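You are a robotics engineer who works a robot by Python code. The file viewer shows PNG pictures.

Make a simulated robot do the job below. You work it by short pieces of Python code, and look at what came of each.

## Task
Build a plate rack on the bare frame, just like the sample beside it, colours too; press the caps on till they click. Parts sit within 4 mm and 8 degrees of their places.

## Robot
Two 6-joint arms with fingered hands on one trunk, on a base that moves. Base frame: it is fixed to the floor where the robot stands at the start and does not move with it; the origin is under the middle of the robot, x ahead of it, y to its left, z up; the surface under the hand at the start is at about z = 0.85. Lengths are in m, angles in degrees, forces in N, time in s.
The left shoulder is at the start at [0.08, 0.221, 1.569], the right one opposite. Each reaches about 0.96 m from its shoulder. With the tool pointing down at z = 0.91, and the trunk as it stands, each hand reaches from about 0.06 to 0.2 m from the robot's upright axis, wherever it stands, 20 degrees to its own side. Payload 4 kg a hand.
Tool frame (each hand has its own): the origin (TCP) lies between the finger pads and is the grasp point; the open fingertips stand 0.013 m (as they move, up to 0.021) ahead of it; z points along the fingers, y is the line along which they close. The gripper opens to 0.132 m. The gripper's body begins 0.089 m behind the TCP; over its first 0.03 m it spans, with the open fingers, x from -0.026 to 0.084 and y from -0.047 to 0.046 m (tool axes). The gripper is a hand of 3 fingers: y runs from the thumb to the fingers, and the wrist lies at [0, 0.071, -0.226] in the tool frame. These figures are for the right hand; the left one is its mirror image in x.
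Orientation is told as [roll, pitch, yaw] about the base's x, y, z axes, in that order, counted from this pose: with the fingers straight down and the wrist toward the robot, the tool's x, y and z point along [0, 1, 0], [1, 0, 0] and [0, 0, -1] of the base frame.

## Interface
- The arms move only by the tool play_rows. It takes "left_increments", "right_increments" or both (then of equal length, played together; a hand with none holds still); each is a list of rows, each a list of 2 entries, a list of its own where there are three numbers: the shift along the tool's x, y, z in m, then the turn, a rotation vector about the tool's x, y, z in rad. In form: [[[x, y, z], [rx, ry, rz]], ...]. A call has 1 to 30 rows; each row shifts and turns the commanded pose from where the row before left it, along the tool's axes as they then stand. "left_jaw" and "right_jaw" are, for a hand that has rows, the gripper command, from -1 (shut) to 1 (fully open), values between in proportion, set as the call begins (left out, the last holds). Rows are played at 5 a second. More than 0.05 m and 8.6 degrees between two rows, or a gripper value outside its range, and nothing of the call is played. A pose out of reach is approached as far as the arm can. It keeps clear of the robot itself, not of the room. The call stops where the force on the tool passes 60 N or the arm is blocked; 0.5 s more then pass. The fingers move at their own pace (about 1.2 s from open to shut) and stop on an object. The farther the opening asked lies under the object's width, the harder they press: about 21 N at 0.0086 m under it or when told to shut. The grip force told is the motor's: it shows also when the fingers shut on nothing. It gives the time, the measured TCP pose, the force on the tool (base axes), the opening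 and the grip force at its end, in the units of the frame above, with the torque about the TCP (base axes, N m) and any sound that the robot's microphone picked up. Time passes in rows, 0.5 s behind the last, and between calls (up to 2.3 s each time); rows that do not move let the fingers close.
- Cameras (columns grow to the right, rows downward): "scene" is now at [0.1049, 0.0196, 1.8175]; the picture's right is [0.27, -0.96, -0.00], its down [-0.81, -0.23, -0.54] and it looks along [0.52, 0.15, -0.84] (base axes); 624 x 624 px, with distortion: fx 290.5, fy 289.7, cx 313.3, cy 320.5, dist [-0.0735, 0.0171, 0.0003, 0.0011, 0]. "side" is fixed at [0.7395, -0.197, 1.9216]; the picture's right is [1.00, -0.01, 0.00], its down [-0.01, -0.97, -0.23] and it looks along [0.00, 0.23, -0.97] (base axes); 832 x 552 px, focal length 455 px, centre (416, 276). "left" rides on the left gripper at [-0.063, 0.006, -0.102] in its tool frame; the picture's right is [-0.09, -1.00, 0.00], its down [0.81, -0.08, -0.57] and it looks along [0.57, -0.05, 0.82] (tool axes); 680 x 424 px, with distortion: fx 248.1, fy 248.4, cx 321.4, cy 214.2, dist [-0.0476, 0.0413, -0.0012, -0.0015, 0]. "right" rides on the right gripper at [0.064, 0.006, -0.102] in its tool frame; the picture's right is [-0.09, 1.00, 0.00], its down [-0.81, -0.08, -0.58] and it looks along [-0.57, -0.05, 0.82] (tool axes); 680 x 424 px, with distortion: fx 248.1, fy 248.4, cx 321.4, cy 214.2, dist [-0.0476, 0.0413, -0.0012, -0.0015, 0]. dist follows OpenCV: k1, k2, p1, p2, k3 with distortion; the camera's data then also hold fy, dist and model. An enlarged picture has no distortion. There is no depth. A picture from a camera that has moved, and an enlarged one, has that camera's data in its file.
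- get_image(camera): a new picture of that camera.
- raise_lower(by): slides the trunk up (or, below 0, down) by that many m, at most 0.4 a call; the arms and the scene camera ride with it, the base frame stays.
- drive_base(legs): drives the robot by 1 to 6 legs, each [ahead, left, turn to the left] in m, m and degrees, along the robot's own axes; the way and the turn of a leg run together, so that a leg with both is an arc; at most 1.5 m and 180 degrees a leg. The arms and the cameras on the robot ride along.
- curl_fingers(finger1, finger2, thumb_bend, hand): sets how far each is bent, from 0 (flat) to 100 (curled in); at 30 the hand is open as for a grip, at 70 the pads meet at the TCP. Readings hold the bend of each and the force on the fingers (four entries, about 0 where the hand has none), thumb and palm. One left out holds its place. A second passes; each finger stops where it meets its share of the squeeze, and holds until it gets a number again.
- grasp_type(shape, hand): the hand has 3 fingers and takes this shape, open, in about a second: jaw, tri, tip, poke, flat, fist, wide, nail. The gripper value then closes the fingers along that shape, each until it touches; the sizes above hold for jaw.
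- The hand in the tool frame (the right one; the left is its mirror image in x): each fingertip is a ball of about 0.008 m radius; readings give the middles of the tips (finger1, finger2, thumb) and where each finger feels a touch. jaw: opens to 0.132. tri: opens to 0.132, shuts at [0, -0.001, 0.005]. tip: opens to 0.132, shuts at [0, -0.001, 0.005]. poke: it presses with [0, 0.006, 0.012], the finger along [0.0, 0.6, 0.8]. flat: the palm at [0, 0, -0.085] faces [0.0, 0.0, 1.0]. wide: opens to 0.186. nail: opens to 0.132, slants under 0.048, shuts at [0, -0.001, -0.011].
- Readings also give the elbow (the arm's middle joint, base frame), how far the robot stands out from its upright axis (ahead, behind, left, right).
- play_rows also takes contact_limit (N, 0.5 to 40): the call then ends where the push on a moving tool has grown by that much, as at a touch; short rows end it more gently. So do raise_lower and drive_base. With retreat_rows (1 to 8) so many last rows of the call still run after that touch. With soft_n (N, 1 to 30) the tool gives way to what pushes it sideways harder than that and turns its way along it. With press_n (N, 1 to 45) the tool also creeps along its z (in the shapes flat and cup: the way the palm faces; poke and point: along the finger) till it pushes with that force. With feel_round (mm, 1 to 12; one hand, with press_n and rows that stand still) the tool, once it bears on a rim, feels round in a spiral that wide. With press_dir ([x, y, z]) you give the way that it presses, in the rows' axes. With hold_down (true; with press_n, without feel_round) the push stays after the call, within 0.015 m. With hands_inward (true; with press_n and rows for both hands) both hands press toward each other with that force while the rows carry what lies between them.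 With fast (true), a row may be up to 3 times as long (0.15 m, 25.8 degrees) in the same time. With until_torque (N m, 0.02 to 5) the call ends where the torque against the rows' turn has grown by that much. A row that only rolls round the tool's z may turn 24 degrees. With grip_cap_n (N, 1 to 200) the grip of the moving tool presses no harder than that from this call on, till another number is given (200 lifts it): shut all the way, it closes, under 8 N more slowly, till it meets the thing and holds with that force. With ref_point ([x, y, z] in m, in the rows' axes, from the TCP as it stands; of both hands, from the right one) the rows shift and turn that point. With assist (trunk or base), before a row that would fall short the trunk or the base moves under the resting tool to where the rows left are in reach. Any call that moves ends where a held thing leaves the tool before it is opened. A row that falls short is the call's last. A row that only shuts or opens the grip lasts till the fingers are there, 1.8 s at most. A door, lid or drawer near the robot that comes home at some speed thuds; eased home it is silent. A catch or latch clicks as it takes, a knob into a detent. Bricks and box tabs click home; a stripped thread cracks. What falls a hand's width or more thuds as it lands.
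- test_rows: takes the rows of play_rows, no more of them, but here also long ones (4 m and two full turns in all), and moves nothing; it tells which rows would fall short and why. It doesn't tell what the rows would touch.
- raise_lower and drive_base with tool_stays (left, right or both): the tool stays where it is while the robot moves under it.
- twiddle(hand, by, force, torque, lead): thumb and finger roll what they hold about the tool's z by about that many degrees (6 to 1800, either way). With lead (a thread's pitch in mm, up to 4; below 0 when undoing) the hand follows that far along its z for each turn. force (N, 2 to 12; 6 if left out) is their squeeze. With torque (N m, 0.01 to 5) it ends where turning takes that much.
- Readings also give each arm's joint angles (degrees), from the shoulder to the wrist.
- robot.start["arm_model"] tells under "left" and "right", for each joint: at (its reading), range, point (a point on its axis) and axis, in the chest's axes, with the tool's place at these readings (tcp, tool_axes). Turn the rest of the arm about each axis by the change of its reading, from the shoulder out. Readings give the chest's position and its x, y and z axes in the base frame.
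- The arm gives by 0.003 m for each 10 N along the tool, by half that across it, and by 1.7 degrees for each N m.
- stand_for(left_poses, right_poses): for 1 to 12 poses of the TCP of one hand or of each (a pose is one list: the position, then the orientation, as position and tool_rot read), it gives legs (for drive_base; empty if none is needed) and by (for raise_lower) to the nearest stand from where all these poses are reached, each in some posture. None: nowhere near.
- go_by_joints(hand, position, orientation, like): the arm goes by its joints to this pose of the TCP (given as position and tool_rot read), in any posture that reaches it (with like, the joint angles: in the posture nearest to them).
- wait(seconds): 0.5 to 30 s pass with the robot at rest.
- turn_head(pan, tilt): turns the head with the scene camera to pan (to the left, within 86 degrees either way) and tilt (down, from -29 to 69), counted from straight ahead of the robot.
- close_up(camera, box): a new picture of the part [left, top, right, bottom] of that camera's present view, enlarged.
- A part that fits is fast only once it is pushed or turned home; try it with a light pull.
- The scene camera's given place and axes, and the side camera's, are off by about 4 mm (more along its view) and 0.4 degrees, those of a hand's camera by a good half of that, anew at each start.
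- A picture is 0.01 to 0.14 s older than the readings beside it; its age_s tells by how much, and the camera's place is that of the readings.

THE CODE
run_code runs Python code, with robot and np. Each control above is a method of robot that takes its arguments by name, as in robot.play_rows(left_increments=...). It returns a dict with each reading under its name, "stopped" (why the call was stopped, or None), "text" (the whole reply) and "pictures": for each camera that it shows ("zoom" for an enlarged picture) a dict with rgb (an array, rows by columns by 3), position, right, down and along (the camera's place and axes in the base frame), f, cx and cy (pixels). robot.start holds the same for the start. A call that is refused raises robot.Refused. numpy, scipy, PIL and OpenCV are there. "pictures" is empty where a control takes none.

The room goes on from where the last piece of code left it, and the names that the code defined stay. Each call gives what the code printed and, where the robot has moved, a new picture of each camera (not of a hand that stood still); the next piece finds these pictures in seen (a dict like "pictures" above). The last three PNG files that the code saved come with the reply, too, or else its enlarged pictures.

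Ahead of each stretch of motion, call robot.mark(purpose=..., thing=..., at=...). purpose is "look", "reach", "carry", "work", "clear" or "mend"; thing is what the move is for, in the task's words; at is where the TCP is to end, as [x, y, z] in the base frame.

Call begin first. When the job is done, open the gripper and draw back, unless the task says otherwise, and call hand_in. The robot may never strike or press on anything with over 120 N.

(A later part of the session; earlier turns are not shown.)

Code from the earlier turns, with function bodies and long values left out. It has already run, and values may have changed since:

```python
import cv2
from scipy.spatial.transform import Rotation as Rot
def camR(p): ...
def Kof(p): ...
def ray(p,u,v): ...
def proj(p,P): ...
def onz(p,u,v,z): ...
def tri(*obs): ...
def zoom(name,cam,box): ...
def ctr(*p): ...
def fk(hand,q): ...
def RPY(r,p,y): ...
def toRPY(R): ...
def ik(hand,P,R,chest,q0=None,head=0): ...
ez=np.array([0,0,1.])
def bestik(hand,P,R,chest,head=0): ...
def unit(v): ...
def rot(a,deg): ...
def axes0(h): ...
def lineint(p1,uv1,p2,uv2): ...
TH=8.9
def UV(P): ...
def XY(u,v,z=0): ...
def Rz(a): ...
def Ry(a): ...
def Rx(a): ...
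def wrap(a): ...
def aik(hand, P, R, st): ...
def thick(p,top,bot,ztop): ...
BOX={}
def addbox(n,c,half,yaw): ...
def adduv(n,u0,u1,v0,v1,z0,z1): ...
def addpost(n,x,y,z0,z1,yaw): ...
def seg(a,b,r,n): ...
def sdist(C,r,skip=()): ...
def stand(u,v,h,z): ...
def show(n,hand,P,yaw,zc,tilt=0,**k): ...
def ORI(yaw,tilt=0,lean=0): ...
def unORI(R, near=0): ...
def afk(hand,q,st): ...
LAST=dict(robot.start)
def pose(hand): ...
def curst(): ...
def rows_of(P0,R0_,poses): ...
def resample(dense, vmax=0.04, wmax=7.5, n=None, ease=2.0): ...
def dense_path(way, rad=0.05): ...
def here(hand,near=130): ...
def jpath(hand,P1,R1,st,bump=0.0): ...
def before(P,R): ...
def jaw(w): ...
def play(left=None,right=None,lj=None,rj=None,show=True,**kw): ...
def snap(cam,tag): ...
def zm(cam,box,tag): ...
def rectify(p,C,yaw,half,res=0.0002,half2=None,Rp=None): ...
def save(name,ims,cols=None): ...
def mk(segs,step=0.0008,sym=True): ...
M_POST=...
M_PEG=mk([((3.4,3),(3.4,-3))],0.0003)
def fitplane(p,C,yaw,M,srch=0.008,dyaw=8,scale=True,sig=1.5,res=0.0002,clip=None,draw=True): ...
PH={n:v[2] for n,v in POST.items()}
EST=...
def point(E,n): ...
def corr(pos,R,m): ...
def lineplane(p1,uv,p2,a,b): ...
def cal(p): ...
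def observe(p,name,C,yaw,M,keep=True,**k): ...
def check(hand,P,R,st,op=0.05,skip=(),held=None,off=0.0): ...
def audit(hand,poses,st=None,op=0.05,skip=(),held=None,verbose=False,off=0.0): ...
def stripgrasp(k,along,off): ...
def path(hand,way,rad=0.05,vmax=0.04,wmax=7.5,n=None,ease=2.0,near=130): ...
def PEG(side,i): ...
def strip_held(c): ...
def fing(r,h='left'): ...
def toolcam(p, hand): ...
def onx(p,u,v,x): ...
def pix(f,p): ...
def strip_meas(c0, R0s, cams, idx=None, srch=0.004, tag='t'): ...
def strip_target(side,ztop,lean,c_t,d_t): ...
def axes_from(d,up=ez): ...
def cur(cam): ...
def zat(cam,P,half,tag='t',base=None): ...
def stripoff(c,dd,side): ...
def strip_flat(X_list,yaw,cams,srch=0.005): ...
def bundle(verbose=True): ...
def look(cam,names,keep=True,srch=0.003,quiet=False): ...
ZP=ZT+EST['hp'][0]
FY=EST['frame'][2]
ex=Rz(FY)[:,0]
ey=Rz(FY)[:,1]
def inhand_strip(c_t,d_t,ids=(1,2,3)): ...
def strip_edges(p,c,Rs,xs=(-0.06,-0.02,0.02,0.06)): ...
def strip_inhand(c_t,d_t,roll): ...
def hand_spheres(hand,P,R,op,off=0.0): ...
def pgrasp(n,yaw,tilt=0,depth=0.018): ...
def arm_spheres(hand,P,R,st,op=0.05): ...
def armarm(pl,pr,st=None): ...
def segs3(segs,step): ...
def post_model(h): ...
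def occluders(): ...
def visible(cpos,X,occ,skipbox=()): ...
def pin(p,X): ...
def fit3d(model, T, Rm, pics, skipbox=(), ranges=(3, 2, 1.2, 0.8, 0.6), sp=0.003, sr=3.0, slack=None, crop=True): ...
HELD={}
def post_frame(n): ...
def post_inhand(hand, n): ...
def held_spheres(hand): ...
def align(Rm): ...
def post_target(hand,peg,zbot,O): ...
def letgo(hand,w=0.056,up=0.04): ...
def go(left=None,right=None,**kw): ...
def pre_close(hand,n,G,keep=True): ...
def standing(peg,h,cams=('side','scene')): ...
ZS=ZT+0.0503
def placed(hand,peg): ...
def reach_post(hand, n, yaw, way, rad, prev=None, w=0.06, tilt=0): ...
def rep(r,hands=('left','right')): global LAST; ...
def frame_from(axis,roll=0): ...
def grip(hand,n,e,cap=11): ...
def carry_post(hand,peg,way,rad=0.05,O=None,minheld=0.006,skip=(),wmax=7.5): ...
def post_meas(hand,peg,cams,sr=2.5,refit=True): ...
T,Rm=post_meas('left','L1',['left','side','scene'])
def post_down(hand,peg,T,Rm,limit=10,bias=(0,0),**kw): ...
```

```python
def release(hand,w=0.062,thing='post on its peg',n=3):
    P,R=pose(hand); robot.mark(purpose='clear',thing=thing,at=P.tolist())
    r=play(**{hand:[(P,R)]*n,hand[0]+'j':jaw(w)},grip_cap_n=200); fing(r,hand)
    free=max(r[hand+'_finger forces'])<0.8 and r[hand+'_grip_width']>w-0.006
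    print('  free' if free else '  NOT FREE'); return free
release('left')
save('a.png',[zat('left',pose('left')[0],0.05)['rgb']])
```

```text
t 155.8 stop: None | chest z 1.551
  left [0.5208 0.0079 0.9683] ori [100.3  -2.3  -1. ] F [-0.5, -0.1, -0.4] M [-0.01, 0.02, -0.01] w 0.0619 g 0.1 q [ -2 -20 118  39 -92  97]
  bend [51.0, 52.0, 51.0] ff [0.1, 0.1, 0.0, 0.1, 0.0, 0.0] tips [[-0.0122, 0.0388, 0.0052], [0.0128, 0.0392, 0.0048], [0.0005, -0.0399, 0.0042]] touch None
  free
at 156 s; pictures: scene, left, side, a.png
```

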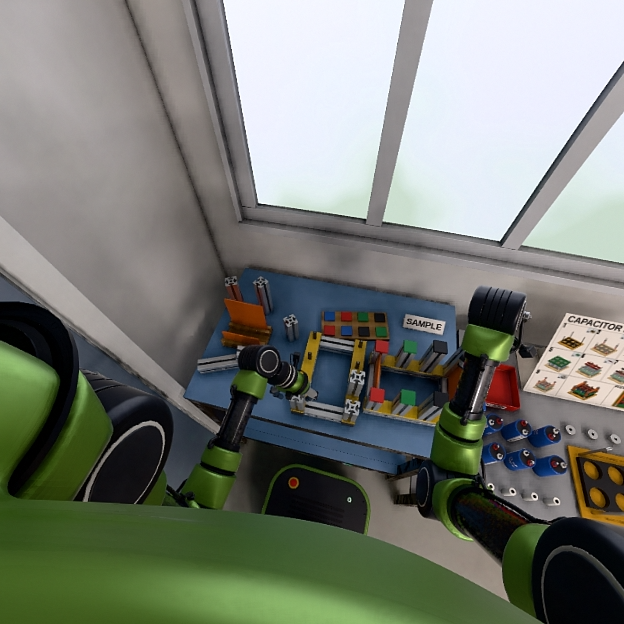

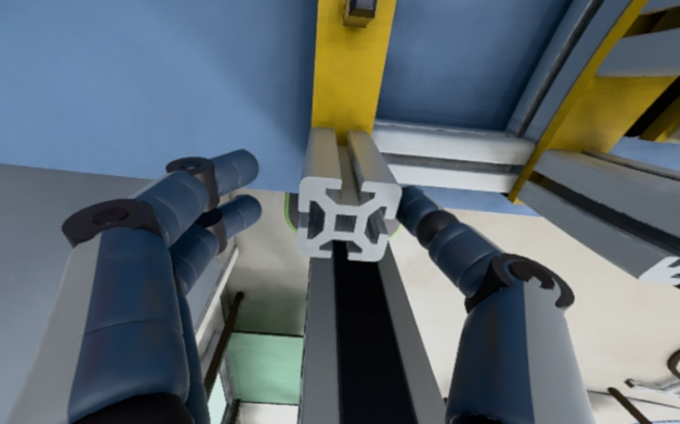

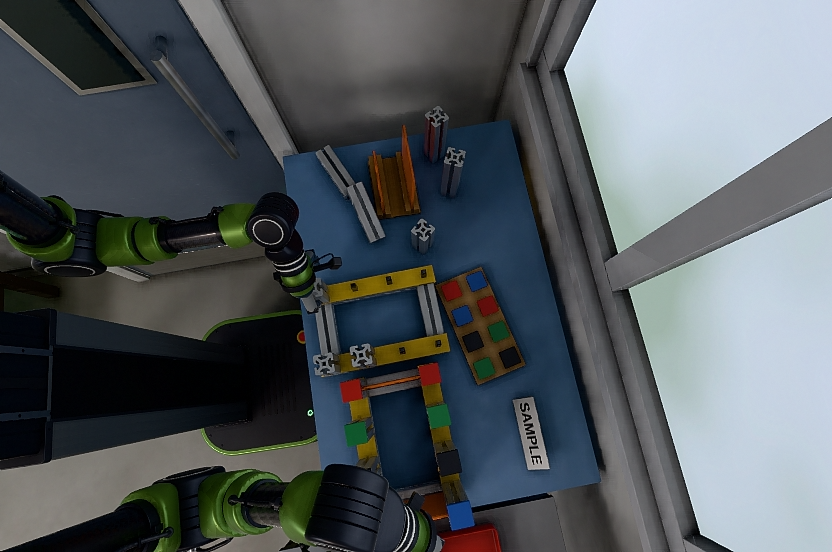

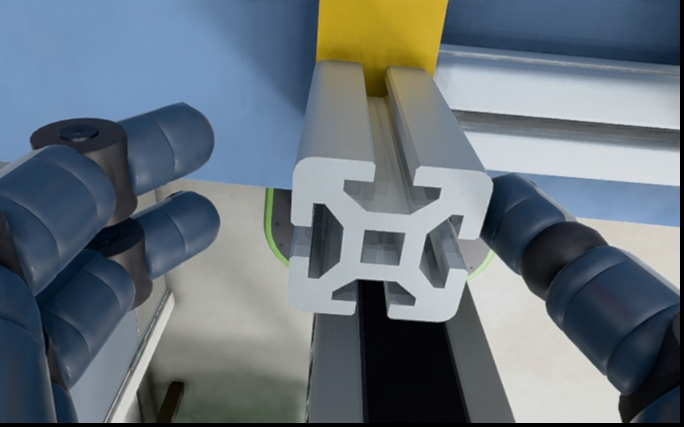

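```python
def frame_meas(pegs,srch=0.008):
    obs=[]
    for k in pegs:
        X=point(EST,k); ob=[]; ims=[]
        for c in ('side','scene'):
            p=cal(zat(c,X,0.03)); f=fitplane(p,X,FY,M_PEG,srch=srch,dyaw=0,scale=False); ob.append(pix(f,p)); ims.append(f['im'])
        Y,e=tri(*ob); d=Y-X; print(k,np.round(np.array([d@ex,d@ey,d[2]])*1e3,1),e); obs.append((k,Y,ims))
    save('a.png',[i for o in obs for i in o[2]],cols=6); return obs
ob=frame_meas(['L2','L3','L4','R3','R4'])
Xs=XY(0.68,0.175,0.92)
save('b.png',[zat('side',XY(0.72,0.175,0.94),0.11)['rgb']]); save('c.png',[zat('scene',XY(0.72,0.175,0.94),0.13)['rgb']])
```

```text
L2 [ 0.3 -0.2 11. ] [0.0058, 0.0058]
L3 [-1.8 -3.1  0.9] [0.0, 0.0]
L4 [-2.1 -1.8  1.3] [0.0, 0.0]
R3 [ 1.  -3.  -0.3] [0.0001, 0.0001]
R4 [ 0.9 -1.5  0.7] [0.0001, 0.0001]
at 156 s; pictures: a.png, b.png, c.png
```

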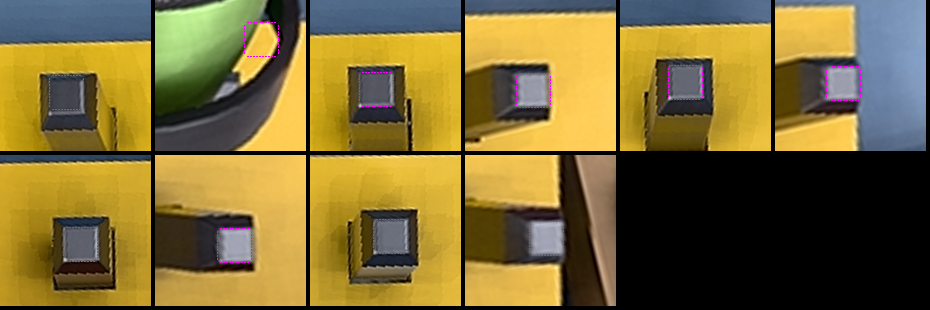

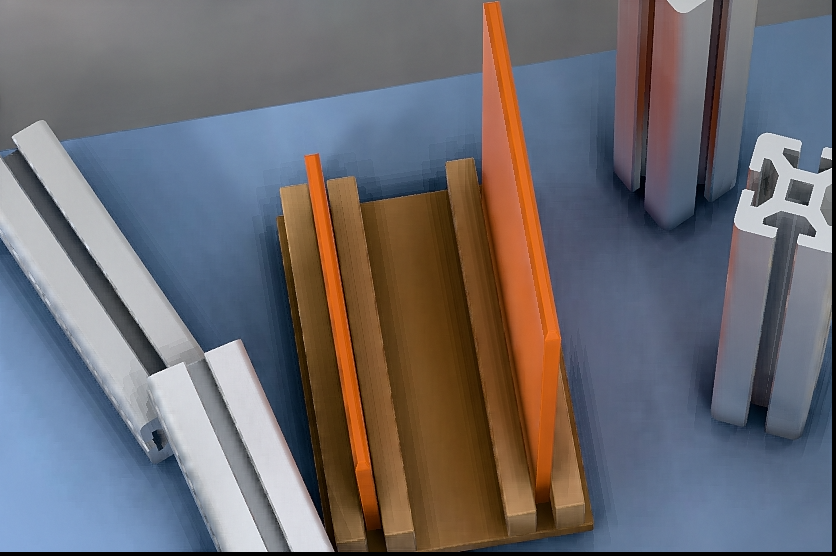

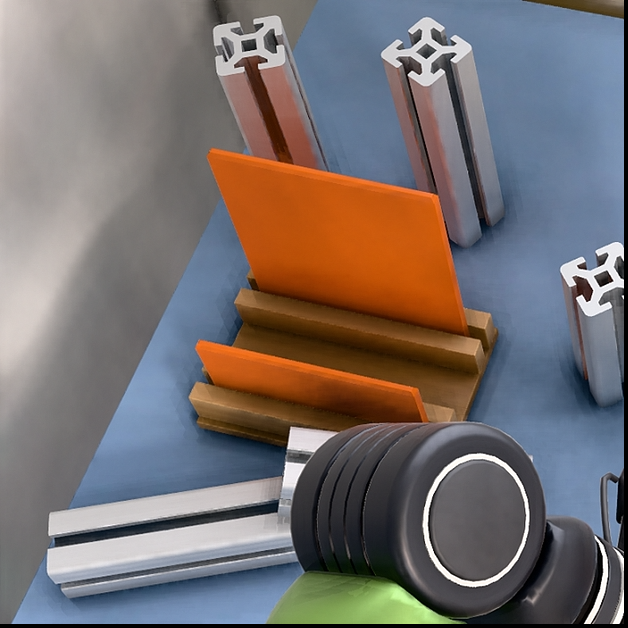

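```python
def frame_set(obs):
    # obs: list of (peg name, measured position); rigid planar fit
    global FY,ex,ey
    A=np.array([point(EST,k)[:2] for k,_ in obs]); B=np.array([y[:2] for _,y in obs]); a,b=A-A.mean(0),B-B.mean(0)
    th=np.arctan2((a[:,0]*b[:,1]-a[:,1]*b[:,0]).sum(),(a*b).sum()); R2=Rz(np.degrees(th)); t=np.r_[B.mean(0),0]-R2@np.r_[A.mean(0),0]
    s=EST['frame']; c=R2@np.r_[s[:2],0]+t; EST['frame']=np.array([c[0],c[1],s[2]+np.degrees(th)]); FY=EST['frame'][2]; ex=Rz(FY)[:,0]; ey=Rz(FY)[:,1]
    for n in list(BOX):
        if n.startswith(('peg','rail','strip','PL','PR','PP')): cc,h,Rb=BOX[n]; BOX[n]=(R2@cc+t,h,R2@Rb)
    print('frame',EST['frame'],'res mm',np.round([np.linalg.norm(point(EST,k)[:2]-y[:2])*1e3 for k,y in obs],2))
frame_set([(k,Y) for k,Y,_ in ob if k!='L2'])
pa=cal(zat('side',XY(0.72,0.175,0.94),0.11)); pb=cal(zat('scene',XY(0.72,0.175,0.94),0.13))
for nm,a,b in [('s+',(311,154.5),(198.5,344)),('s-',(364,470.5),(416.5,390)),('b+',(491,2),(210,153)),('b-',(553,336),(436,198))]:
    X,e=tri((pa,*a),(pb,*b)); print(nm,X,UV(X),e)
ims=[]
for P in (XY(0.68,0.245,0.94),XY(0.68,0.105,0.94),XY(0.765,0.245,1.02),XY(0.765,0.105,1.02)):
    for c in ('side','scene'):
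        im=zat(c,P,0.02)['rgb']; H,W=im.shape[:2]; ims.append(im[H//2-200:H//2+200,W//2-200:W//2+200])
save('a.png',ims,cols=4)
```

```text
frame [ 0.6538 -0.0589 10.4881] res mm [0.14 0.23 0.09 0.14]
s+ [0.6417 0.3445 0.9271] [0.6873 0.241  0.9271] [0.0004, 0.0004]
s- [0.6636 0.2093 0.9289] [0.688  0.1041 0.9289] [0.0003, 0.0003]
b+ [0.7163 0.3565 1.0167] [0.7629 0.2414 1.0167] [0.0005, 0.0005]
b- [0.7376 0.2221 1.0183] [0.7631 0.1054 1.0183] [0.0005, 0.0005]
at 156 s; pictures: a.png
```

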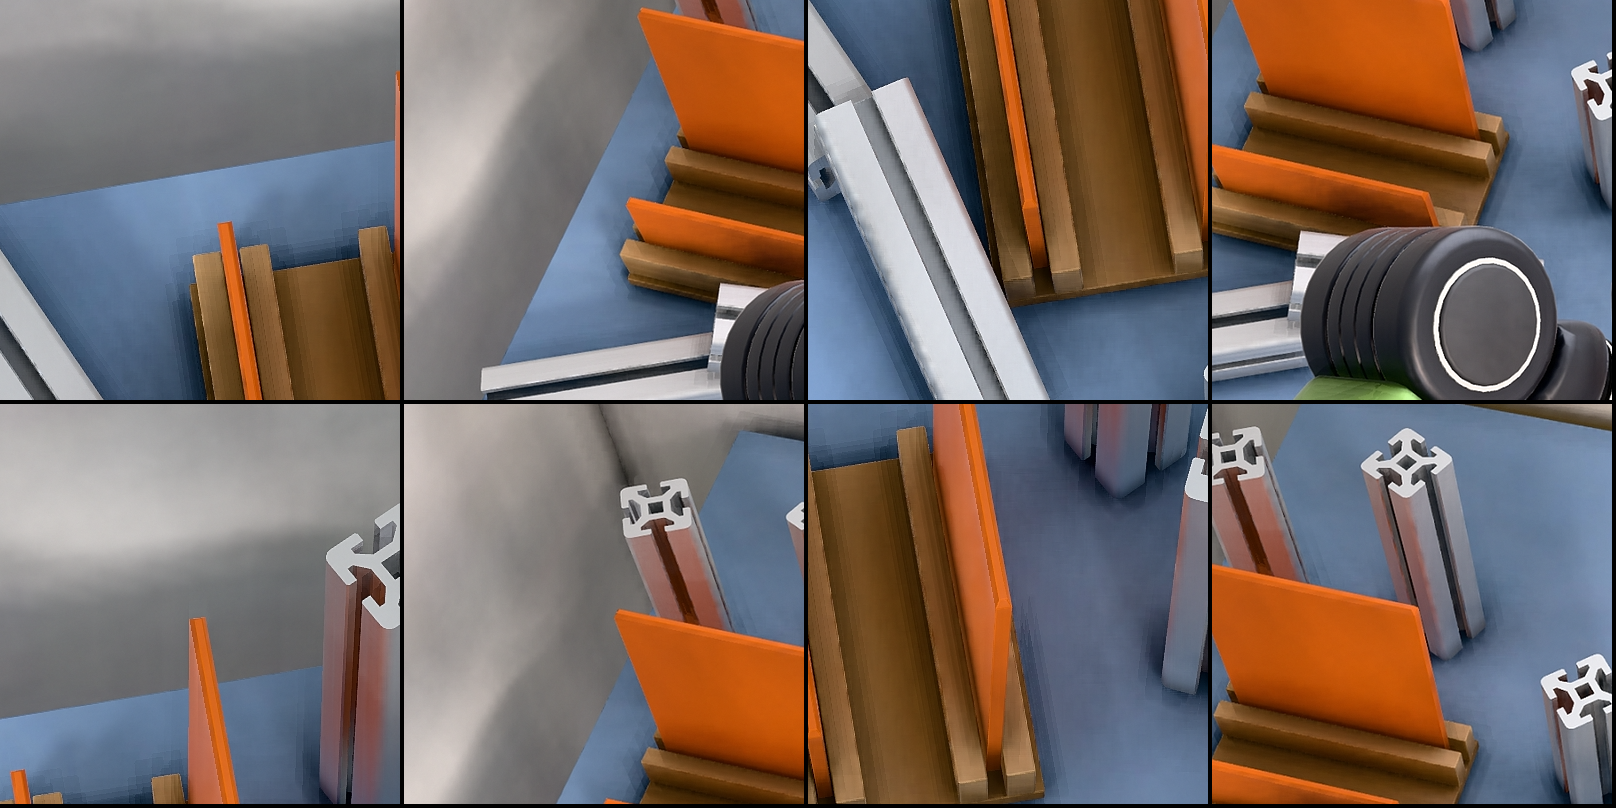

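```python
def plate_model(h,w=0.137,t=0.006,hvis=None):
    # origin: middle of the top edge; x: thickness, y: width
    hv=hvis or h
    def f(c):
        sg=[]; X=t/2; Y=w/2
        vis={('x',1):c[0]>X,('x',-1):c[0]<-X,('y',1):c[1]>Y,('y',-1):c[1]<-Y,('z',1):c[2]>0,('z',-1):c[2]<-h}
        for sx in (1,-1):
            for sy in (1,-1):
                if vis['x',sx]!=vis['y',sy]: sg.append(([sx*X,sy*Y,-0.002],[sx*X,sy*Y,-hv+0.002]))
            for sz,z in ((1,0),(-1,-h)):
                if (sz==1 or hv==h) and vis['x',sx]!=vis['z',sz]: sg.append(([sx*X,-Y+0.002,z],[sx*X,Y-0.002,z]))
        P,D=segs3(sg,0.002); s2=[]
        for sy in (1,-1):
            for sz,z in ((1,0),(-1,-h)):
                if (sz==1 or hv==h) and vis['y',sy]!=vis['z',sz]: s2.append(([-X+0.0012,sy*Y,z],[X-0.0012,sy*Y,z]))
        if s2:
            a,b=segs3(s2,0.0005); P=np.vstack([P,a]); D=np.vstack([D,b])
        return P,D
    return f
PL={}
for nm,T0,h,hv in (('small',XY(0.6877,0.1725,0.928),0.07,0.04),('big',XY(0.763,0.1734,1.0175),0.16,0.125)):
    pics=[cal(zat(c,T0-ez*hv/2,0.085+hv*0.1)) for c in ('side','scene')]
    for w,t in ((0.136,0.006),(0.137,0.005),(0.138,0.006),(0.137,0.006)):
        T,Rm,ims=fit3d(plate_model(h,w,t,hv),T0,Rz(TH),pics,('small','big','holder'),sr=5)
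        print(nm,w,t,UV(T),np.degrees(Rot.from_matrix(Rz(-TH)@Rm).as_rotvec()))
    PL[nm]=(T,Rm); save('a.png' if nm=='small' else 'b.png',[cv2.resize(i,None,fx=1.6,fy=1.6) for i in ims])
```

```text
  fit n [109, 92] median mm 0.02 shifts [[0.0, 0.0, 0.0], [-0.0, -0.0, -0.0]]
small 0.136 0.006 [0.6875 0.1738 0.9265] [-0.0879  0.1523 -0.052 ]
  fit n [107, 90] median mm 0.02 shifts [[-0.0, -0.0, -0.0], [-0.0, 0.0, 0.0]]
small 0.137 0.005 [0.6871 0.1734 0.9283] [-0.1674  0.0241 -0.0895]
  fit n [110, 93] median mm 0.02 shifts [[0.0, 0.0, 0.0], [-0.0, -0.0, -0.0]]
small 0.138 0.006 [0.6875 0.1728 0.9264] [-0.062   0.0637 -0.0338]
  fit n [109, 92] median mm 0.02 shifts [[0.0, 0.0, 0.0], [-0.0, -0.0, -0.0]]
small 0.137 0.006 [0.6875 0.1733 0.9265] [-0.0729  0.1084 -0.042 ]
  fit n [193, 193] median mm 0.05 shifts [[0.0, -0.0, -0.0], [-0.0, -0.0, 0.0]]
big 0.136 0.006 [0.7629 0.1732 1.0176] [0.0386 2.0075 0.0461]
  fit n [191, 191] median mm 0.08 shifts [[-0.0, 0.0, 0.0], [0.0, -0.0, -0.0]]
big 0.137 0.005 [0.7633 0.1736 1.0177] [-0.0257  2.1885  0.2795]
  fit n [194, 194] median mm 0.06 shifts [[-0.0, -0.0, -0.0], [0.0, 0.0, 0.0]]
big 0.138 0.006 [0.763  0.1731 1.0174] [-0.1533  2.1278 -0.148 ]
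  fit n [193, 193] median mm 0.06 shifts [[-0.0, -0.0, -0.0], [0.0, 0.0, 0.0]]
big 0.137 0.006 [0.7631 0.1736 1.0172] [-0.0287  2.0431 -0.0731]
at 156 s; pictures: a.png, b.png
```

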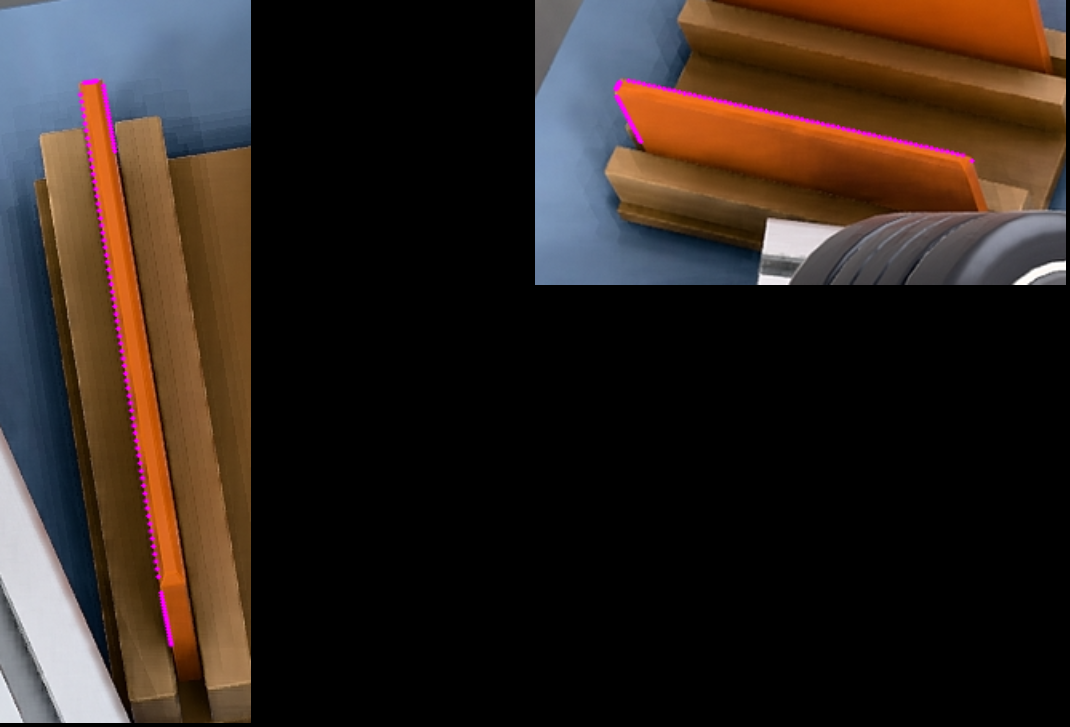

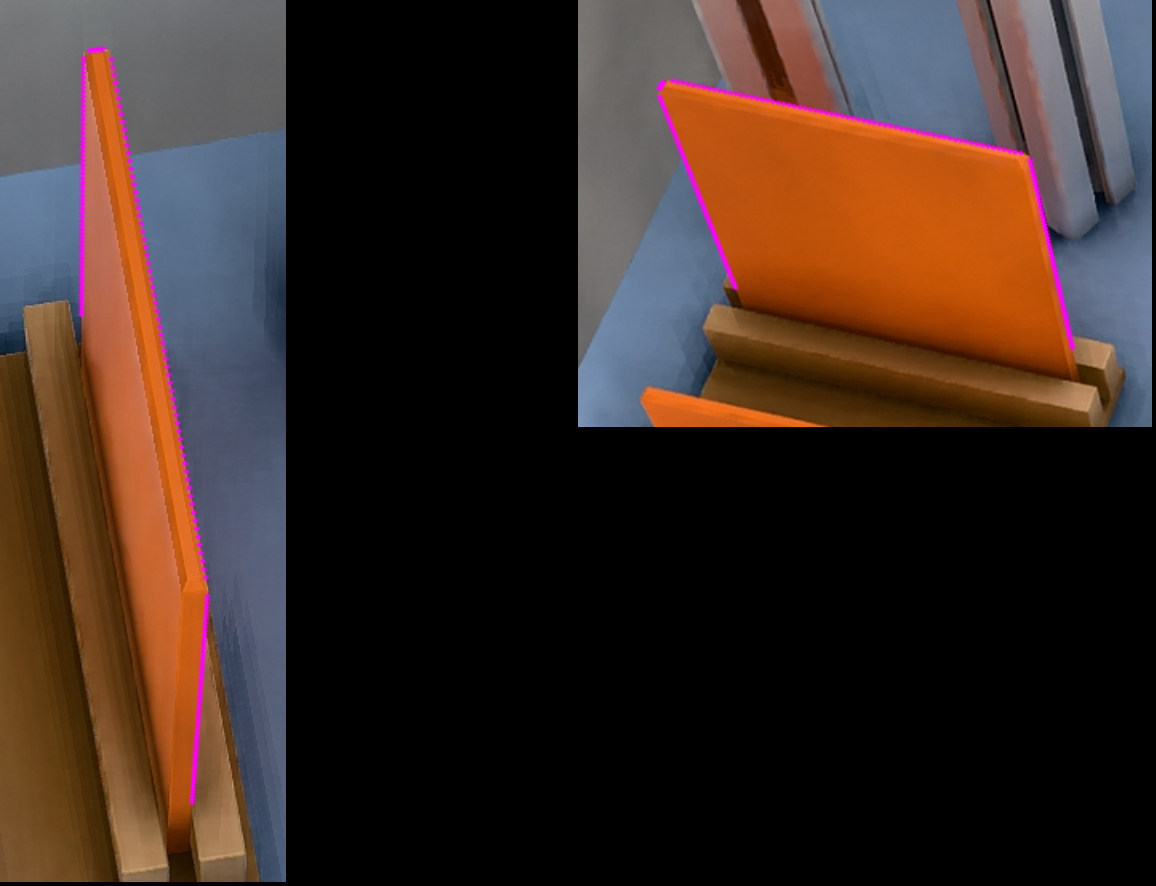

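```python
PL['small']=(XY(0.6875,0.1735,0.928),Rz(TH))
addbox('small',XY(0.6875,0.1735,0.893),[0.003,0.068,0.035],TH)
T,Rm=PL['big']; BOX['big']=(T-Rm[:,2]*0.08,np.array([0.003,0.068,0.08]),Rm)
print(BOX['holder'],UV(BOX['holder'][0]))
x,y,h,cz=curst()
for cz2 in (1.55,1.5,1.46,1.42,1.38):
  st=(x,y,h,cz2)
  for tilt in (-15,-22,-30):
    R=ORI(TH+180,tilt); Pg=XY(0.6875,0.198,0.911)-R[:,2]*0.0048
    c=check('right',Pg,R,st,0.028,skip=('small',))
    R2=ORI(FY+180,tilt); Pp=(PEG('L',1)+PEG('R',1))/2+ey*0.025+ez*(ZS+0.053)-R2[:,2]*0.0048
    c2=check('right',Pp,R2,st,0.024); c3=check('right',Pp+ez*0.09,R2,st,0.024)
    print(cz2,tilt,c,'\n     ',c2,'\n     ',c3)
```

```text
(array([0.687 , 0.2775, 0.869 ]), array([0.06 , 0.09 , 0.018]), array([[ 0.988 , -0.1547,  0.    ],
       [ 0.1547,  0.988 ,  0.    ],
       [ 0.    ,  0.    ,  1.    ]])) [0.7217 0.1679 0.869 ]
1.55 -15 {'ok': False, 'spare': -0.081} 
      {'ok': True, 'spare': 0.234, 'm': 40, 'q': [-50, -10, 107, -22, -60, -123], 'arm': (0.154, 'PR1'), 'hand': (0.015, 'PL1')} 
      {'ok': True, 'spare': 0.299, 'm': 26, 'q': [-50, -9, 121, -20, -75, -129], 'arm': (0.21, 'table2'), 'hand': (0.061, 'PL1')}
1.55 -22 {'ok': False, 'spare': -0.067} 
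      {'ok': True, 'spare': 0.239, 'm': 39, 'q': [-46, -13, 108, -16, -53, -124], 'arm': (0.144, 'PR1'), 'hand': (0.015, 'PL1')} 
      {'ok': True, 'spare': 0.306, 'm': 25, 'q': [-46, -12, 122, -14, -68, -129], 'arm': (0.209, 'table2'), 'hand': (0.063, 'PL1')}
1.55 -30 {'ok': False, 'spare': -0.055} 
      {'ok': True, 'spare': 0.239, 'm': 39, 'q': [-42, -16, 108, -8, -44, -127], 'arm': (0.13, 'PR1'), 'hand': (0.016, 'PL1')} 
      {'ok': True, 'spare': 0.309, 'm': 24, 'q': [-42, -15, 123, -7, -59, -130], 'arm': (0.214, 'table2'), 'hand': (0.063, 'PL1')}
1.5 -15 {'ok': False, 'spare': -0.056} 
      {'ok': True, 'spare': 0.271, 'm': 32, 'q': [-50, -10, 115, -21, -68, -127], 'arm': (0.154, 'PR1'), 'hand': (0.015, 'PL1')} 
      {'ok': True, 'spare': 0.331, 'm': 20, 'q': [-50, -6, 127, -19, -83, -132], 'arm': (0.178, 'table2'), 'hand': (0.061, 'PL1')}
1.5 -22 {'ok': False, 'spare': -0.041} 
      {'ok': True, 'spare': 0.277, 'm': 31, 'q': [-46, -13, 116, -15, -61, -127], 'arm': (0.144, 'PR1'), 'hand': (0.015, 'PL1')} 
      {'ok': True, 'spare': 0.34, 'm': 18, 'q': [-46, -9, 129, -13, -77, -131], 'arm': (0.173, 'table2'), 'hand': (0.063, 'PL1')}
1.5 -30 {'ok': False, 'spare': -0.028} 
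      {'ok': True, 'spare': 0.279, 'm': 30, 'q': [-42, -16, 117, -7, -53, -129], 'arm': (0.13, 'PR1'), 'hand': (0.016, 'PL1')} 
      {'ok': True, 'spare': 0.345, 'm': 18, 'q': [-42, -13, 129, -6, -68, -131], 'arm': (0.175, 'table2'), 'hand': (0.063, 'PL1')}
1.46 -15 {'ok': False, 'spare': -0.038} 
      {'ok': True, 'spare': 0.299, 'm': 26, 'q': [-50, -9, 121, -20, -75, -129], 'arm': (0.148, 'table2'), 'hand': (0.015, 'PL1')} 
      {'ok': True, 'spare': 0.353, 'm': 16, 'q': [-50, -2, 131, -19, -90, -135], 'arm': (0.161, 'table2'), 'hand': (0.061, 'PL1')}
1.46 -22 {'ok': False, 'spare': -0.022} 
      {'ok': True, 'spare': 0.306, 'm': 25, 'q': [-46, -12, 122, -14, -68, -129], 'arm': (0.144, 'PR1'), 'hand': (0.015, 'PL1')} 
      {'ok': True, 'spare': 0.364, 'm': 14, 'q': [-46, -6, 133, -13, -84, -133], 'arm': (0.152, 'table2'), 'hand': (0.063, 'PL1')}
1.46 -30 {'ok': False, 'spare': -0.008} 
      {'ok': True, 'spare': 0.309, 'm': 24, 'q': [-42, -15, 123, -7, -59, -130], 'arm': (0.13, 'PR1'), 'hand': (0.016, 'PL1')} 
      {'ok': True, 'spare': 0.371, 'm': 13, 'q': [-42, -10, 134, -6, -76, -132], 'arm': (0.149, 'table2'), 'hand': (0.063, 'PL1')}
1.42 -15 {'ok': False, 'spare': -0.021} 
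      {'ok': True, 'spare': 0.325, 'm': 21, 'q': [-50, -6, 126, -19, -81, -132], 'arm': (0.131, 'table2'), 'hand': (0.015, 'PL1')} 
      {'ok': True, 'spare': 0.372, 'm': 12, 'q': [-50, 2, 135, -19, -97, -137], 'arm': (0.156, 'table2'), 'hand': (0.061, 'PL1')}
1.42 -22 {'ok': False, 'spare': -0.005} 
      {'ok': True, 'spare': 0.334, 'm': 20, 'q': [-46, -10, 127, -14, -75, -131], 'arm': (0.127, 'table2'), 'hand': (0.015, 'PL1')} 
      {'ok': True, 'spare': 0.385, 'm': 10, 'q': [-46, -2, 137, -13, -92, -135], 'arm': (0.142, 'table2'), 'hand': (0.063, 'PL1')}
1.42 -30 {'ok': True, 'spare': 0.011, 'm': 30, 'q': [-55, 49, 32, -28, -38, -100], 'arm': (0.12, 'big'), 'hand': (-0.002, 'X2')} 
      {'ok': True, 'spare': 0.338, 'm': 19, 'q': [-42, -14, 128, -6, -66, -131], 'arm': (0.129, 'table2'), 'hand': (0.016, 'PL1')} 
      {'ok': True, 'spare': 0.394, 'm': 9, 'q': [-42, -6, 138, -6, -84, -132], 'arm': (0.132, 'table2'), 'hand': (0.063, 'PL1')}
1.38 -15 {'ok': False, 'spare': -0.007} 
      {'ok': True, 'spare': 0.348, 'm': 17, 'q': [-50, -3, 130, -19, -88, -134], 'arm': (0.126, 'table2'), 'hand': (0.015, 'PL1')} 
      {'ok': True, 'spare': 0.388, 'm': 10, 'q': [-50, 7, 137, -20, -105, -140], 'arm': (0.153, 'table'), 'hand': (0.061, 'PL1')}
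1.38 -22 {'ok': True, 'spare': 0.011, 'm': 30, 'q': [-57, 54, 32, -29, -49, -105], 'arm': (0.127, 'big'), 'hand': (0.001, 'X2')} 
      {'ok': True, 'spare': 0.358, 'm': 15, 'q': [-46, -7, 132, -13, -82, -132], 'arm': (0.117, 'table2'), 'hand': (0.015, 'PL1')} 
      {'ok': True, 'spare': 0.402, 'm': 7, 'q': [-46, 3, 140, -13, -100, -137], 'arm': (0.146, 'table2'), 'hand': (0.063, 'PL1')}
1.38 -30 {'ok': True, 'spare': 0.027, 'm': 42, 'q': [-55, 46, 44, -24, -46, -106], 'arm': (0.103, 'PL1'), 'hand': (-0.002, 'X2')} 
      {'ok': True, 'spare': 0.365, 'm': 14, 'q': [-42, -11, 133, -6, -74, -131], 'arm': (0.114, 'table2'), 'hand': (0.016, 'PL1')} 
      {'ok': True, 'spare': 0.414, 'm': 5, 'q': [-42, -1, 142, -6, -92, -133], 'arm': (0.128, 'table2'), 'hand': (0.063, 'PL1')}
at 156 s; pictures: none, as the robot has not moved
```

```python
x,y,h,cz=curst()
for cz2 in (1.38,1.36,1.34):
  st=(x,y,h,cz2)
  for tilt,v,dep in ((-22,0.203,0.015),(-27,0.203,0.015),(-27,0.206,0.014),(-32,0.206,0.015)):
    R=ORI(TH+180,tilt); Pg=XY(0.6875,v,0.928-dep)-R[:,2]*0.0048
    c=check('right',Pg,R,st,0.022,skip=('small',))
    R2=ORI(FY+180,tilt); Pp=(PEG('L',1)+PEG('R',1))/2+ey*(v-0.1735)+ez*(ZS+0.07-dep)-R2[:,2]*0.0048
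    c2=check('right',Pp,R2,st,0.018); c3=check('right',Pp+ez*0.10,R2,st,0.024)
    print(cz2,tilt,v,c,'|',c2['hand'],'|',c3.get('m'),c3.get('q'))
st=(x,y,h,1.37); R=ORI(TH+180,-27); Pg=XY(0.6875,0.205,0.913)-R[:,2]*0.0048
pr=[(Pg,R),(Pg+ez*0.09,R),(XY(0.6,0.05,1.04),R),(XY(0.517,-0.13,1.06),R)]
res=[]
for u in np.arange(0.5,0.9,0.06):
 for v in np.arange(0.16,0.38,0.04):
  for z in (0.98,1.04,1.1,1.16):
   for yaw in (110,140,170):
    for tilt in (0,-30,-55):
      P=XY(u,v,z); Rl=ORI(yaw,tilt); c=check('left',P,Rl,st,0.06)
      if c['ok'] and c['m']>8 and c['arm'][0]>0.04 and c['hand'][0]>0.04:
        d=armarm([(P,Rl)],pr,st)
        if d>0.03: res.append((round(min(d,c['arm'][0],c['hand'][0]),3),round(u,2),round(v,2),z,yaw,tilt,c['m'],d,c['arm'],c['hand']))
res.sort(reverse=True)
for r_ in res[:25]: print(r_)
```

```text
1.38 -22 0.203 {'ok': True, 'spare': 0.008, 'm': 27, 'q': [-57, 55, 29, -29, -48, -104], 'arm': (0.128, 'big'), 'hand': (0.007, 'X2')} | (0.011, 'PL1') | 7 [-47, 5, 140, -14, -102, -137]
1.38 -27 0.203 {'ok': True, 'spare': 0.018, 'm': 36, 'q': [-56, 50, 38, -26, -47, -105], 'arm': (0.118, 'PL1'), 'hand': (0.004, 'X2')} | (0.011, 'PL1') | 5 [-44, 2, 142, -9, -98, -134]
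1.38 -27 0.206 {'ok': True, 'spare': 0.017, 'm': 35, 'q': [-56, 51, 37, -26, -47, -104], 'arm': (0.122, 'PL1'), 'hand': (0.007, 'X2')} | (0.008, 'PL1') | 6 [-44, 3, 141, -9, -98, -134]
1.38 -32 0.206 {'ok': True, 'spare': 0.026, 'm': 41, 'q': [-55, 47, 43, -23, -44, -104], 'arm': (0.103, 'PL1'), 'hand': (0.003, 'X2')} | (0.009, 'PL1') | 5 [-42, 0, 142, -5, -93, -132]
1.36 -22 0.203 {'ok': True, 'spare': 0.014, 'm': 33, 'q': [-57, 54, 35, -28, -52, -107], 'arm': (0.126, 'PL1'), 'hand': (0.007, 'X2')} | (0.011, 'PL1') | 6 [-47, 8, 141, -14, -106, -138]
1.36 -27 0.203 {'ok': True, 'spare': 0.026, 'm': 41, 'q': [-56, 49, 43, -24, -51, -107], 'arm': (0.106, 'PL1'), 'hand': (0.004, 'X2')} | (0.011, 'PL1') | 4 [-44, 5, 143, -9, -102, -135]
1.36 -27 0.206 {'ok': True, 'spare': 0.024, 'm': 40, 'q': [-56, 50, 42, -25, -50, -107], 'arm': (0.109, 'PL1'), 'hand': (0.007, 'X2')} | (0.008, 'PL1') | 4 [-44, 6, 143, -10, -102, -135]
1.36 -32 0.206 {'ok': True, 'spare': 0.033, 'm': 45, 'q': [-55, 46, 47, -22, -48, -106], 'arm': (0.093, 'PL1'), 'hand': (0.003, 'X2')} | (0.009, 'PL1') | 3 [-42, 3, 144, -5, -97, -132]
1.34 -22 0.203 {'ok': True, 'spare': 0.021, 'm': 38, 'q': [-57, 53, 40, -26, -56, -109], 'arm': (0.113, 'PL1'), 'hand': (0.007, 'X2')} | (0.011, 'PL1') | 5 [-47, 12, 142, -14, -110, -139]
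1.34 -27 0.203 {'ok': True, 'spare': 0.032, 'm': 45, 'q': [-56, 49, 47, -23, -54, -109], 'arm': (0.094, 'PL1'), 'hand': (0.004, 'X2')} | (0.011, 'PL1') | 3 [-44, 9, 144, -9, -106, -136]
1.34 -27 0.206 {'ok': True, 'spare': 0.03, 'm': 44, 'q': [-56, 50, 46, -24, -54, -109], 'arm': (0.097, 'PL1'), 'hand': (0.007, 'X2')} | (0.008, 'PL1') | 3 [-44, 9, 144, -10, -106, -136]
1.34 -32 0.206 {'ok': True, 'spare': 0.04, 'm': 49, 'q': [-55, 46, 51, -21, -51, -108], 'arm': (0.081, 'PL1'), 'hand': (0.003, 'X2')} | (0.009, 'PL1') | 2 [-42, 6, 145, -5, -102, -133]
(0.065, np.float64(0.62), np.float64(0.32), 1.04, 170, -30, 17, 0.065, (0.068, 'door'), (0.084, 'door'))
(0.064, np.float64(0.74), np.float64(0.32), 1.1, 140, -30, 11, 0.064, (0.064, 'handle'), (0.077, 'lwall'))
(0.064, np.float64(0.62), np.float64(0.32), 1.1, 170, -30, 12, 0.064, (0.068, 'door'), (0.084, 'door'))
(0.059, np.float64(0.74), np.float64(0.32), 1.16, 140, -55, 22, 0.059, (0.087, 'handle'), (0.079, 'lwall'))
(0.058, np.float64(0.8), np.float64(0.28), 1.16, 110, -55, 15, 0.075, (0.058, 'handle'), (0.093, 'lwall'))
(0.055, np.float64(0.56), np.float64(0.32), 0.98, 170, -55, 14, 0.055, (0.071, 'handle'), (0.056, 'door'))
(0.053, np.float64(0.68), np.float64(0.32), 1.04, 140, -30, 12, 0.065, (0.053, 'door'), (0.068, 'big'))
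(0.052, np.float64(0.62), np.float64(0.36), 1.1, 170, -55, 12, 0.059, (0.079, 'door'), (0.052, 'lwall'))
(0.052, np.float64(0.62), np.float64(0.36), 1.04, 170, -55, 17, 0.055, (0.079, 'door'), (0.052, 'lwall'))
(0.051, np.float64(0.86), np.float64(0.28), 1.16, 110, -55, 20, 0.051, (0.068, 'handle'), (0.093, 'lwall'))
(0.05, np.float64(0.8), np.float64(0.28), 1.1, 110, -55, 19, 0.05, (0.073, 'handle'), (0.068, 'G'))
(0.05, np.float64(0.68), np.float64(0.36), 1.16, 170, -30, 9, 0.066, (0.058, 'handle'), (0.05, 'lwall'))
(0.05, np.float64(0.68), np.float64(0.36), 1.1, 170, -30, 17, 0.065, (0.073, 'handle'), (0.05, 'lwall'))
(0.05, np.float64(0.68), np.float64(0.36), 1.04, 170, -30, 26, 0.067, (0.082, 'door'), (0.05, 'lwall'))
(0.05, np.float64(0.68), np.float64(0.36), 0.98, 170, -30, 35, 0.066, (0.082, 'door'), (0.05, 'lwall'))
(0.048, np.float64(0.86), np.float64(0.28), 1.1, 110, -55, 24, 0.048, (0.072, 'handle'), (0.068, 'G'))
(0.047, np.float64(0.8), np.float64(0.24), 1.16, 110, -55, 16, 0.047, (0.077, 'handle'), (0.121, 'G'))
(0.047, np.float64(0.74), np.float64(0.32), 1.1, 140, -55, 25, 0.047, (0.086, 'door'), (0.079, 'lwall'))
(0.045, np.float64(0.74), np.float64(0.32), 1.04, 140, -30, 17, 0.064, (0.079, 'handle'), (0.045, 'big'))
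(0.042, np.float64(0.68), np.float64(0.32), 1.16, 140, -55, 13, 0.059, (0.042, 'door'), (0.058, 'door'))
(0.042, np.float64(0.68), np.float64(0.32), 1.1, 140, -55, 17, 0.056, (0.042, 'door'), (0.058, 'door'))
(0.042, np.float64(0.62), np.float64(0.36), 1.1, 170, -30, 12, 0.099, (0.042, 'door'), (0.05, 'lwall'))
(0.042, np.float64(0.62), np.float64(0.36), 1.04, 170, -30, 22, 0.097, (0.042, 'door'), (0.05, 'lwall'))
(0.042, np.float64(0.62), np.float64(0.36), 0.98, 170, -30, 27, 0.071, (0.042, 'door'), (0.05, 'lwall'))
(0.041, np.float64(0.8), np.float64(0.32), 1.1, 140, -30, 16, 0.041, (0.074, 'handle'), (0.07, 'G'))
at 156 s; pictures: none, as the robot has not moved
```

```python
x,y,h,cz=curst(); CZ=1.365; dz=cz-CZ
TP=-24; VG=0.204
Rg=ORI(TH+180,TP); Pg=XY(0.6875,VG,0.928-0.0145)-Rg[:,2]*0.0048
P,R=pose('left'); Pr,Rr=pose('right')
PK=XY(0.625,0.32,1.05); OK_=(170,-30,0)
pl=path('left',[(P+ez*0.075+R[:,1]*0.002,(100,-2,-1)),(XY(0.60,0.10,1.15),(130,-25,0)),(PK+ez*dz,OK_)],rad=0.05,n=20,ease=3)
pr=path('right',[(XY(0.66,-0.30,1.17),(170,-10,0)),(Pg+ez*(dz+0.045),(TH+180,TP,0))],rad=0.1,n=20,ease=4,near=170)
audit('left',pl,op=0.062); audit('right',pr,op=0.04); print(armarm(pl,pr))
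for d in np.linspace(0,dz,5):
    st=(x,y,h,cz-d); print(check('left',pl[-1][0]-ez*d,pl[-1][1],st,0.062),check('right',pr[-1][0]-ez*d,pr[-1][1],st,0.022))
print(robot.test_rows(left_increments=rows_of(P,R,pl),right_increments=rows_of(Pr,Rr,pr))['text'])
print(max(np.linalg.norm(r_[0]) for r_ in rows_of(P,R,pl)),max(np.linalg.norm(r_[0]) for r_ in rows_of(Pr,Rr,pr)))
```

```text
left {'n': 20, 'bad': [], 'spare': 0.287, 'm': (7, 10, [26, -11, 140, 37, -97, 104]), 'arm': (0.072, 'door', 19), 'hand': (0.0, 'PL1', 0)}
right {'n': 20, 'bad': [], 'spare': 0.031, 'm': (11, 0, [-3, 9, 125, -31, -104, -160]), 'arm': (0.18, 's2', 0), 'hand': (0.097, 's3', 0)}
0.052
{'ok': True, 'spare': 0.348, 'm': 17, 'q': [41, 11, 130, 21, -96, 121], 'arm': (0.072, 'door'), 'hand': (0.088, 'door')} {'ok': True, 'spare': 0.031, 'm': 44, 'q': [-57, 52, 46, -24, -58, -111], 'arm': (0.229, 'door'), 'hand': (0.129, 'big')}
{'ok': True, 'spare': 0.348, 'm': 17, 'q': [41, 11, 130, 21, -96, 121], 'arm': (0.072, 'door'), 'hand': (0.088, 'door')} {'ok': True, 'spare': 0.031, 'm': 44, 'q': [-57, 52, 46, -24, -58, -111], 'arm': (0.229, 'door'), 'hand': (0.088, 'big')}
{'ok': True, 'spare': 0.348, 'm': 17, 'q': [41, 11, 130, 21, -96, 121], 'arm': (0.072, 'door'), 'hand': (0.088, 'door')} {'ok': True, 'spare': 0.031, 'm': 44, 'q': [-57, 52, 46, -24, -58, -111], 'arm': (0.217, 'PR1'), 'hand': (0.055, 'big')}
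{'ok': True, 'spare': 0.348, 'm': 17, 'q': [41, 11, 130, 21, -96, 121], 'arm': (0.072, 'door'), 'hand': (0.088, 'door')} {'ok': True, 'spare': 0.031, 'm': 44, 'q': [-57, 52, 46, -24, -58, -111], 'arm': (0.173, 'PR1'), 'hand': (0.03, 'big')}
{'ok': True, 'spare': 0.348, 'm': 17, 'q': [41, 11, 130, 21, -96, 121], 'arm': (0.072, 'door'), 'hand': (0.088, 'door')} {'ok': True, 'spare': 0.031, 'm': 44, 'q': [-57, 52, 46, -24, -58, -111], 'arm': (0.131, 'PR1'), 'hand': (0.014, 'big')}
every row is in reach
left fingertips at the last pose, as now bent (base frame): [[0.533, 0.432, 1.237], [0.53, 0.412, 1.225], [0.609, 0.408, 1.231]]
right fingertips at the last pose, as now bent (base frame): [[0.611, 0.291, 1.14], [0.607, 0.313, 1.149], [0.682, 0.313, 1.145]]
0.03066065829018633 0.04392945847678767
at 156 s; pictures: scene, side
```

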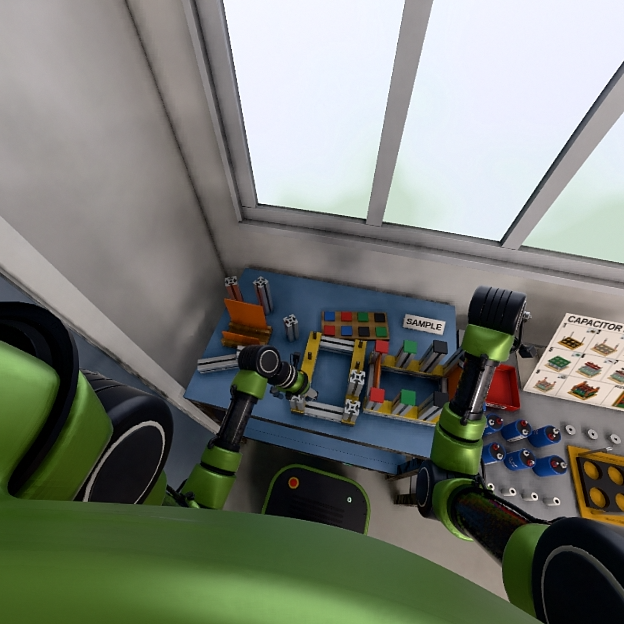

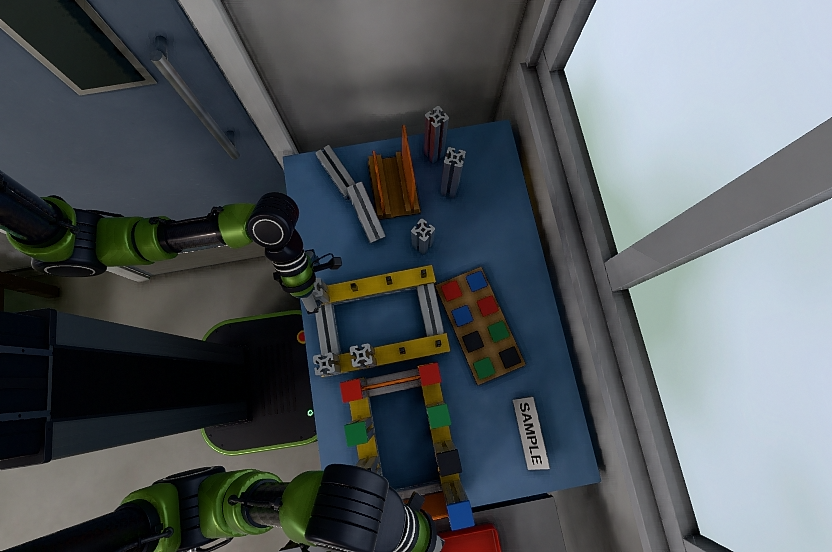

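```python
pl=path('left',[(P+ez*0.075+R[:,1]*0.008,(100,-2,-1)),(XY(0.60,0.10,1.15),(130,-25,0)),(PK+ez*dz,OK_)],rad=0.05,n=20,ease=3)
pl=[(p_+R[:,1]*0.004*max(0,1-i/4),r_) for i,(p_,r_) in enumerate(pl)]
audit('left',pl,op=0.062)
robot.mark(purpose='reach',thing='small orange plate',at=Pg.tolist())
r=go(left=pl,right=pr,rj=jaw(0.022))
print(check('right',*pose('right'),(x,y,h,LAST['chest position'][2]),0.022))
for k in ('L1','R1','R2'): standing(k,0.0823 if k!='R2' else 0.1123) if False else None
```

```text
left {'n': 20, 'bad': [], 'spare': 0.287, 'm': (7, 10, [27, -11, 140, 37, -97, 104]), 'arm': (0.072, 'door', 19), 'hand': (-0.004, 'PL1', 0)}
t 161.3 stop: None | chest z 1.5492
  left [0.5702 0.414  1.2343] ori [170.  -29.9   0. ] F [-0.1, 0.3, 0.5] M [0.01, -0.01, 0.0] w 0.062 g 0.1 q [ 41  11 130  21 -96 121]
  right [0.6462 0.3034 1.1498] ori [189.  -24.1  -0.1] F [0.0, -0.4, 0.3] M [-0.03, -0.02, 0.02] w 0.0227 g 0.0 q [ -57   50   50  -24  -60 -111]
{'ok': True, 'spare': 0.035, 'm': 46, 'q': [-57, 51, 48, -24, -59, -111], 'arm': (0.23, 'door'), 'hand': (0.131, 'big')}
at 161 s; pictures: scene, right, left, side
```

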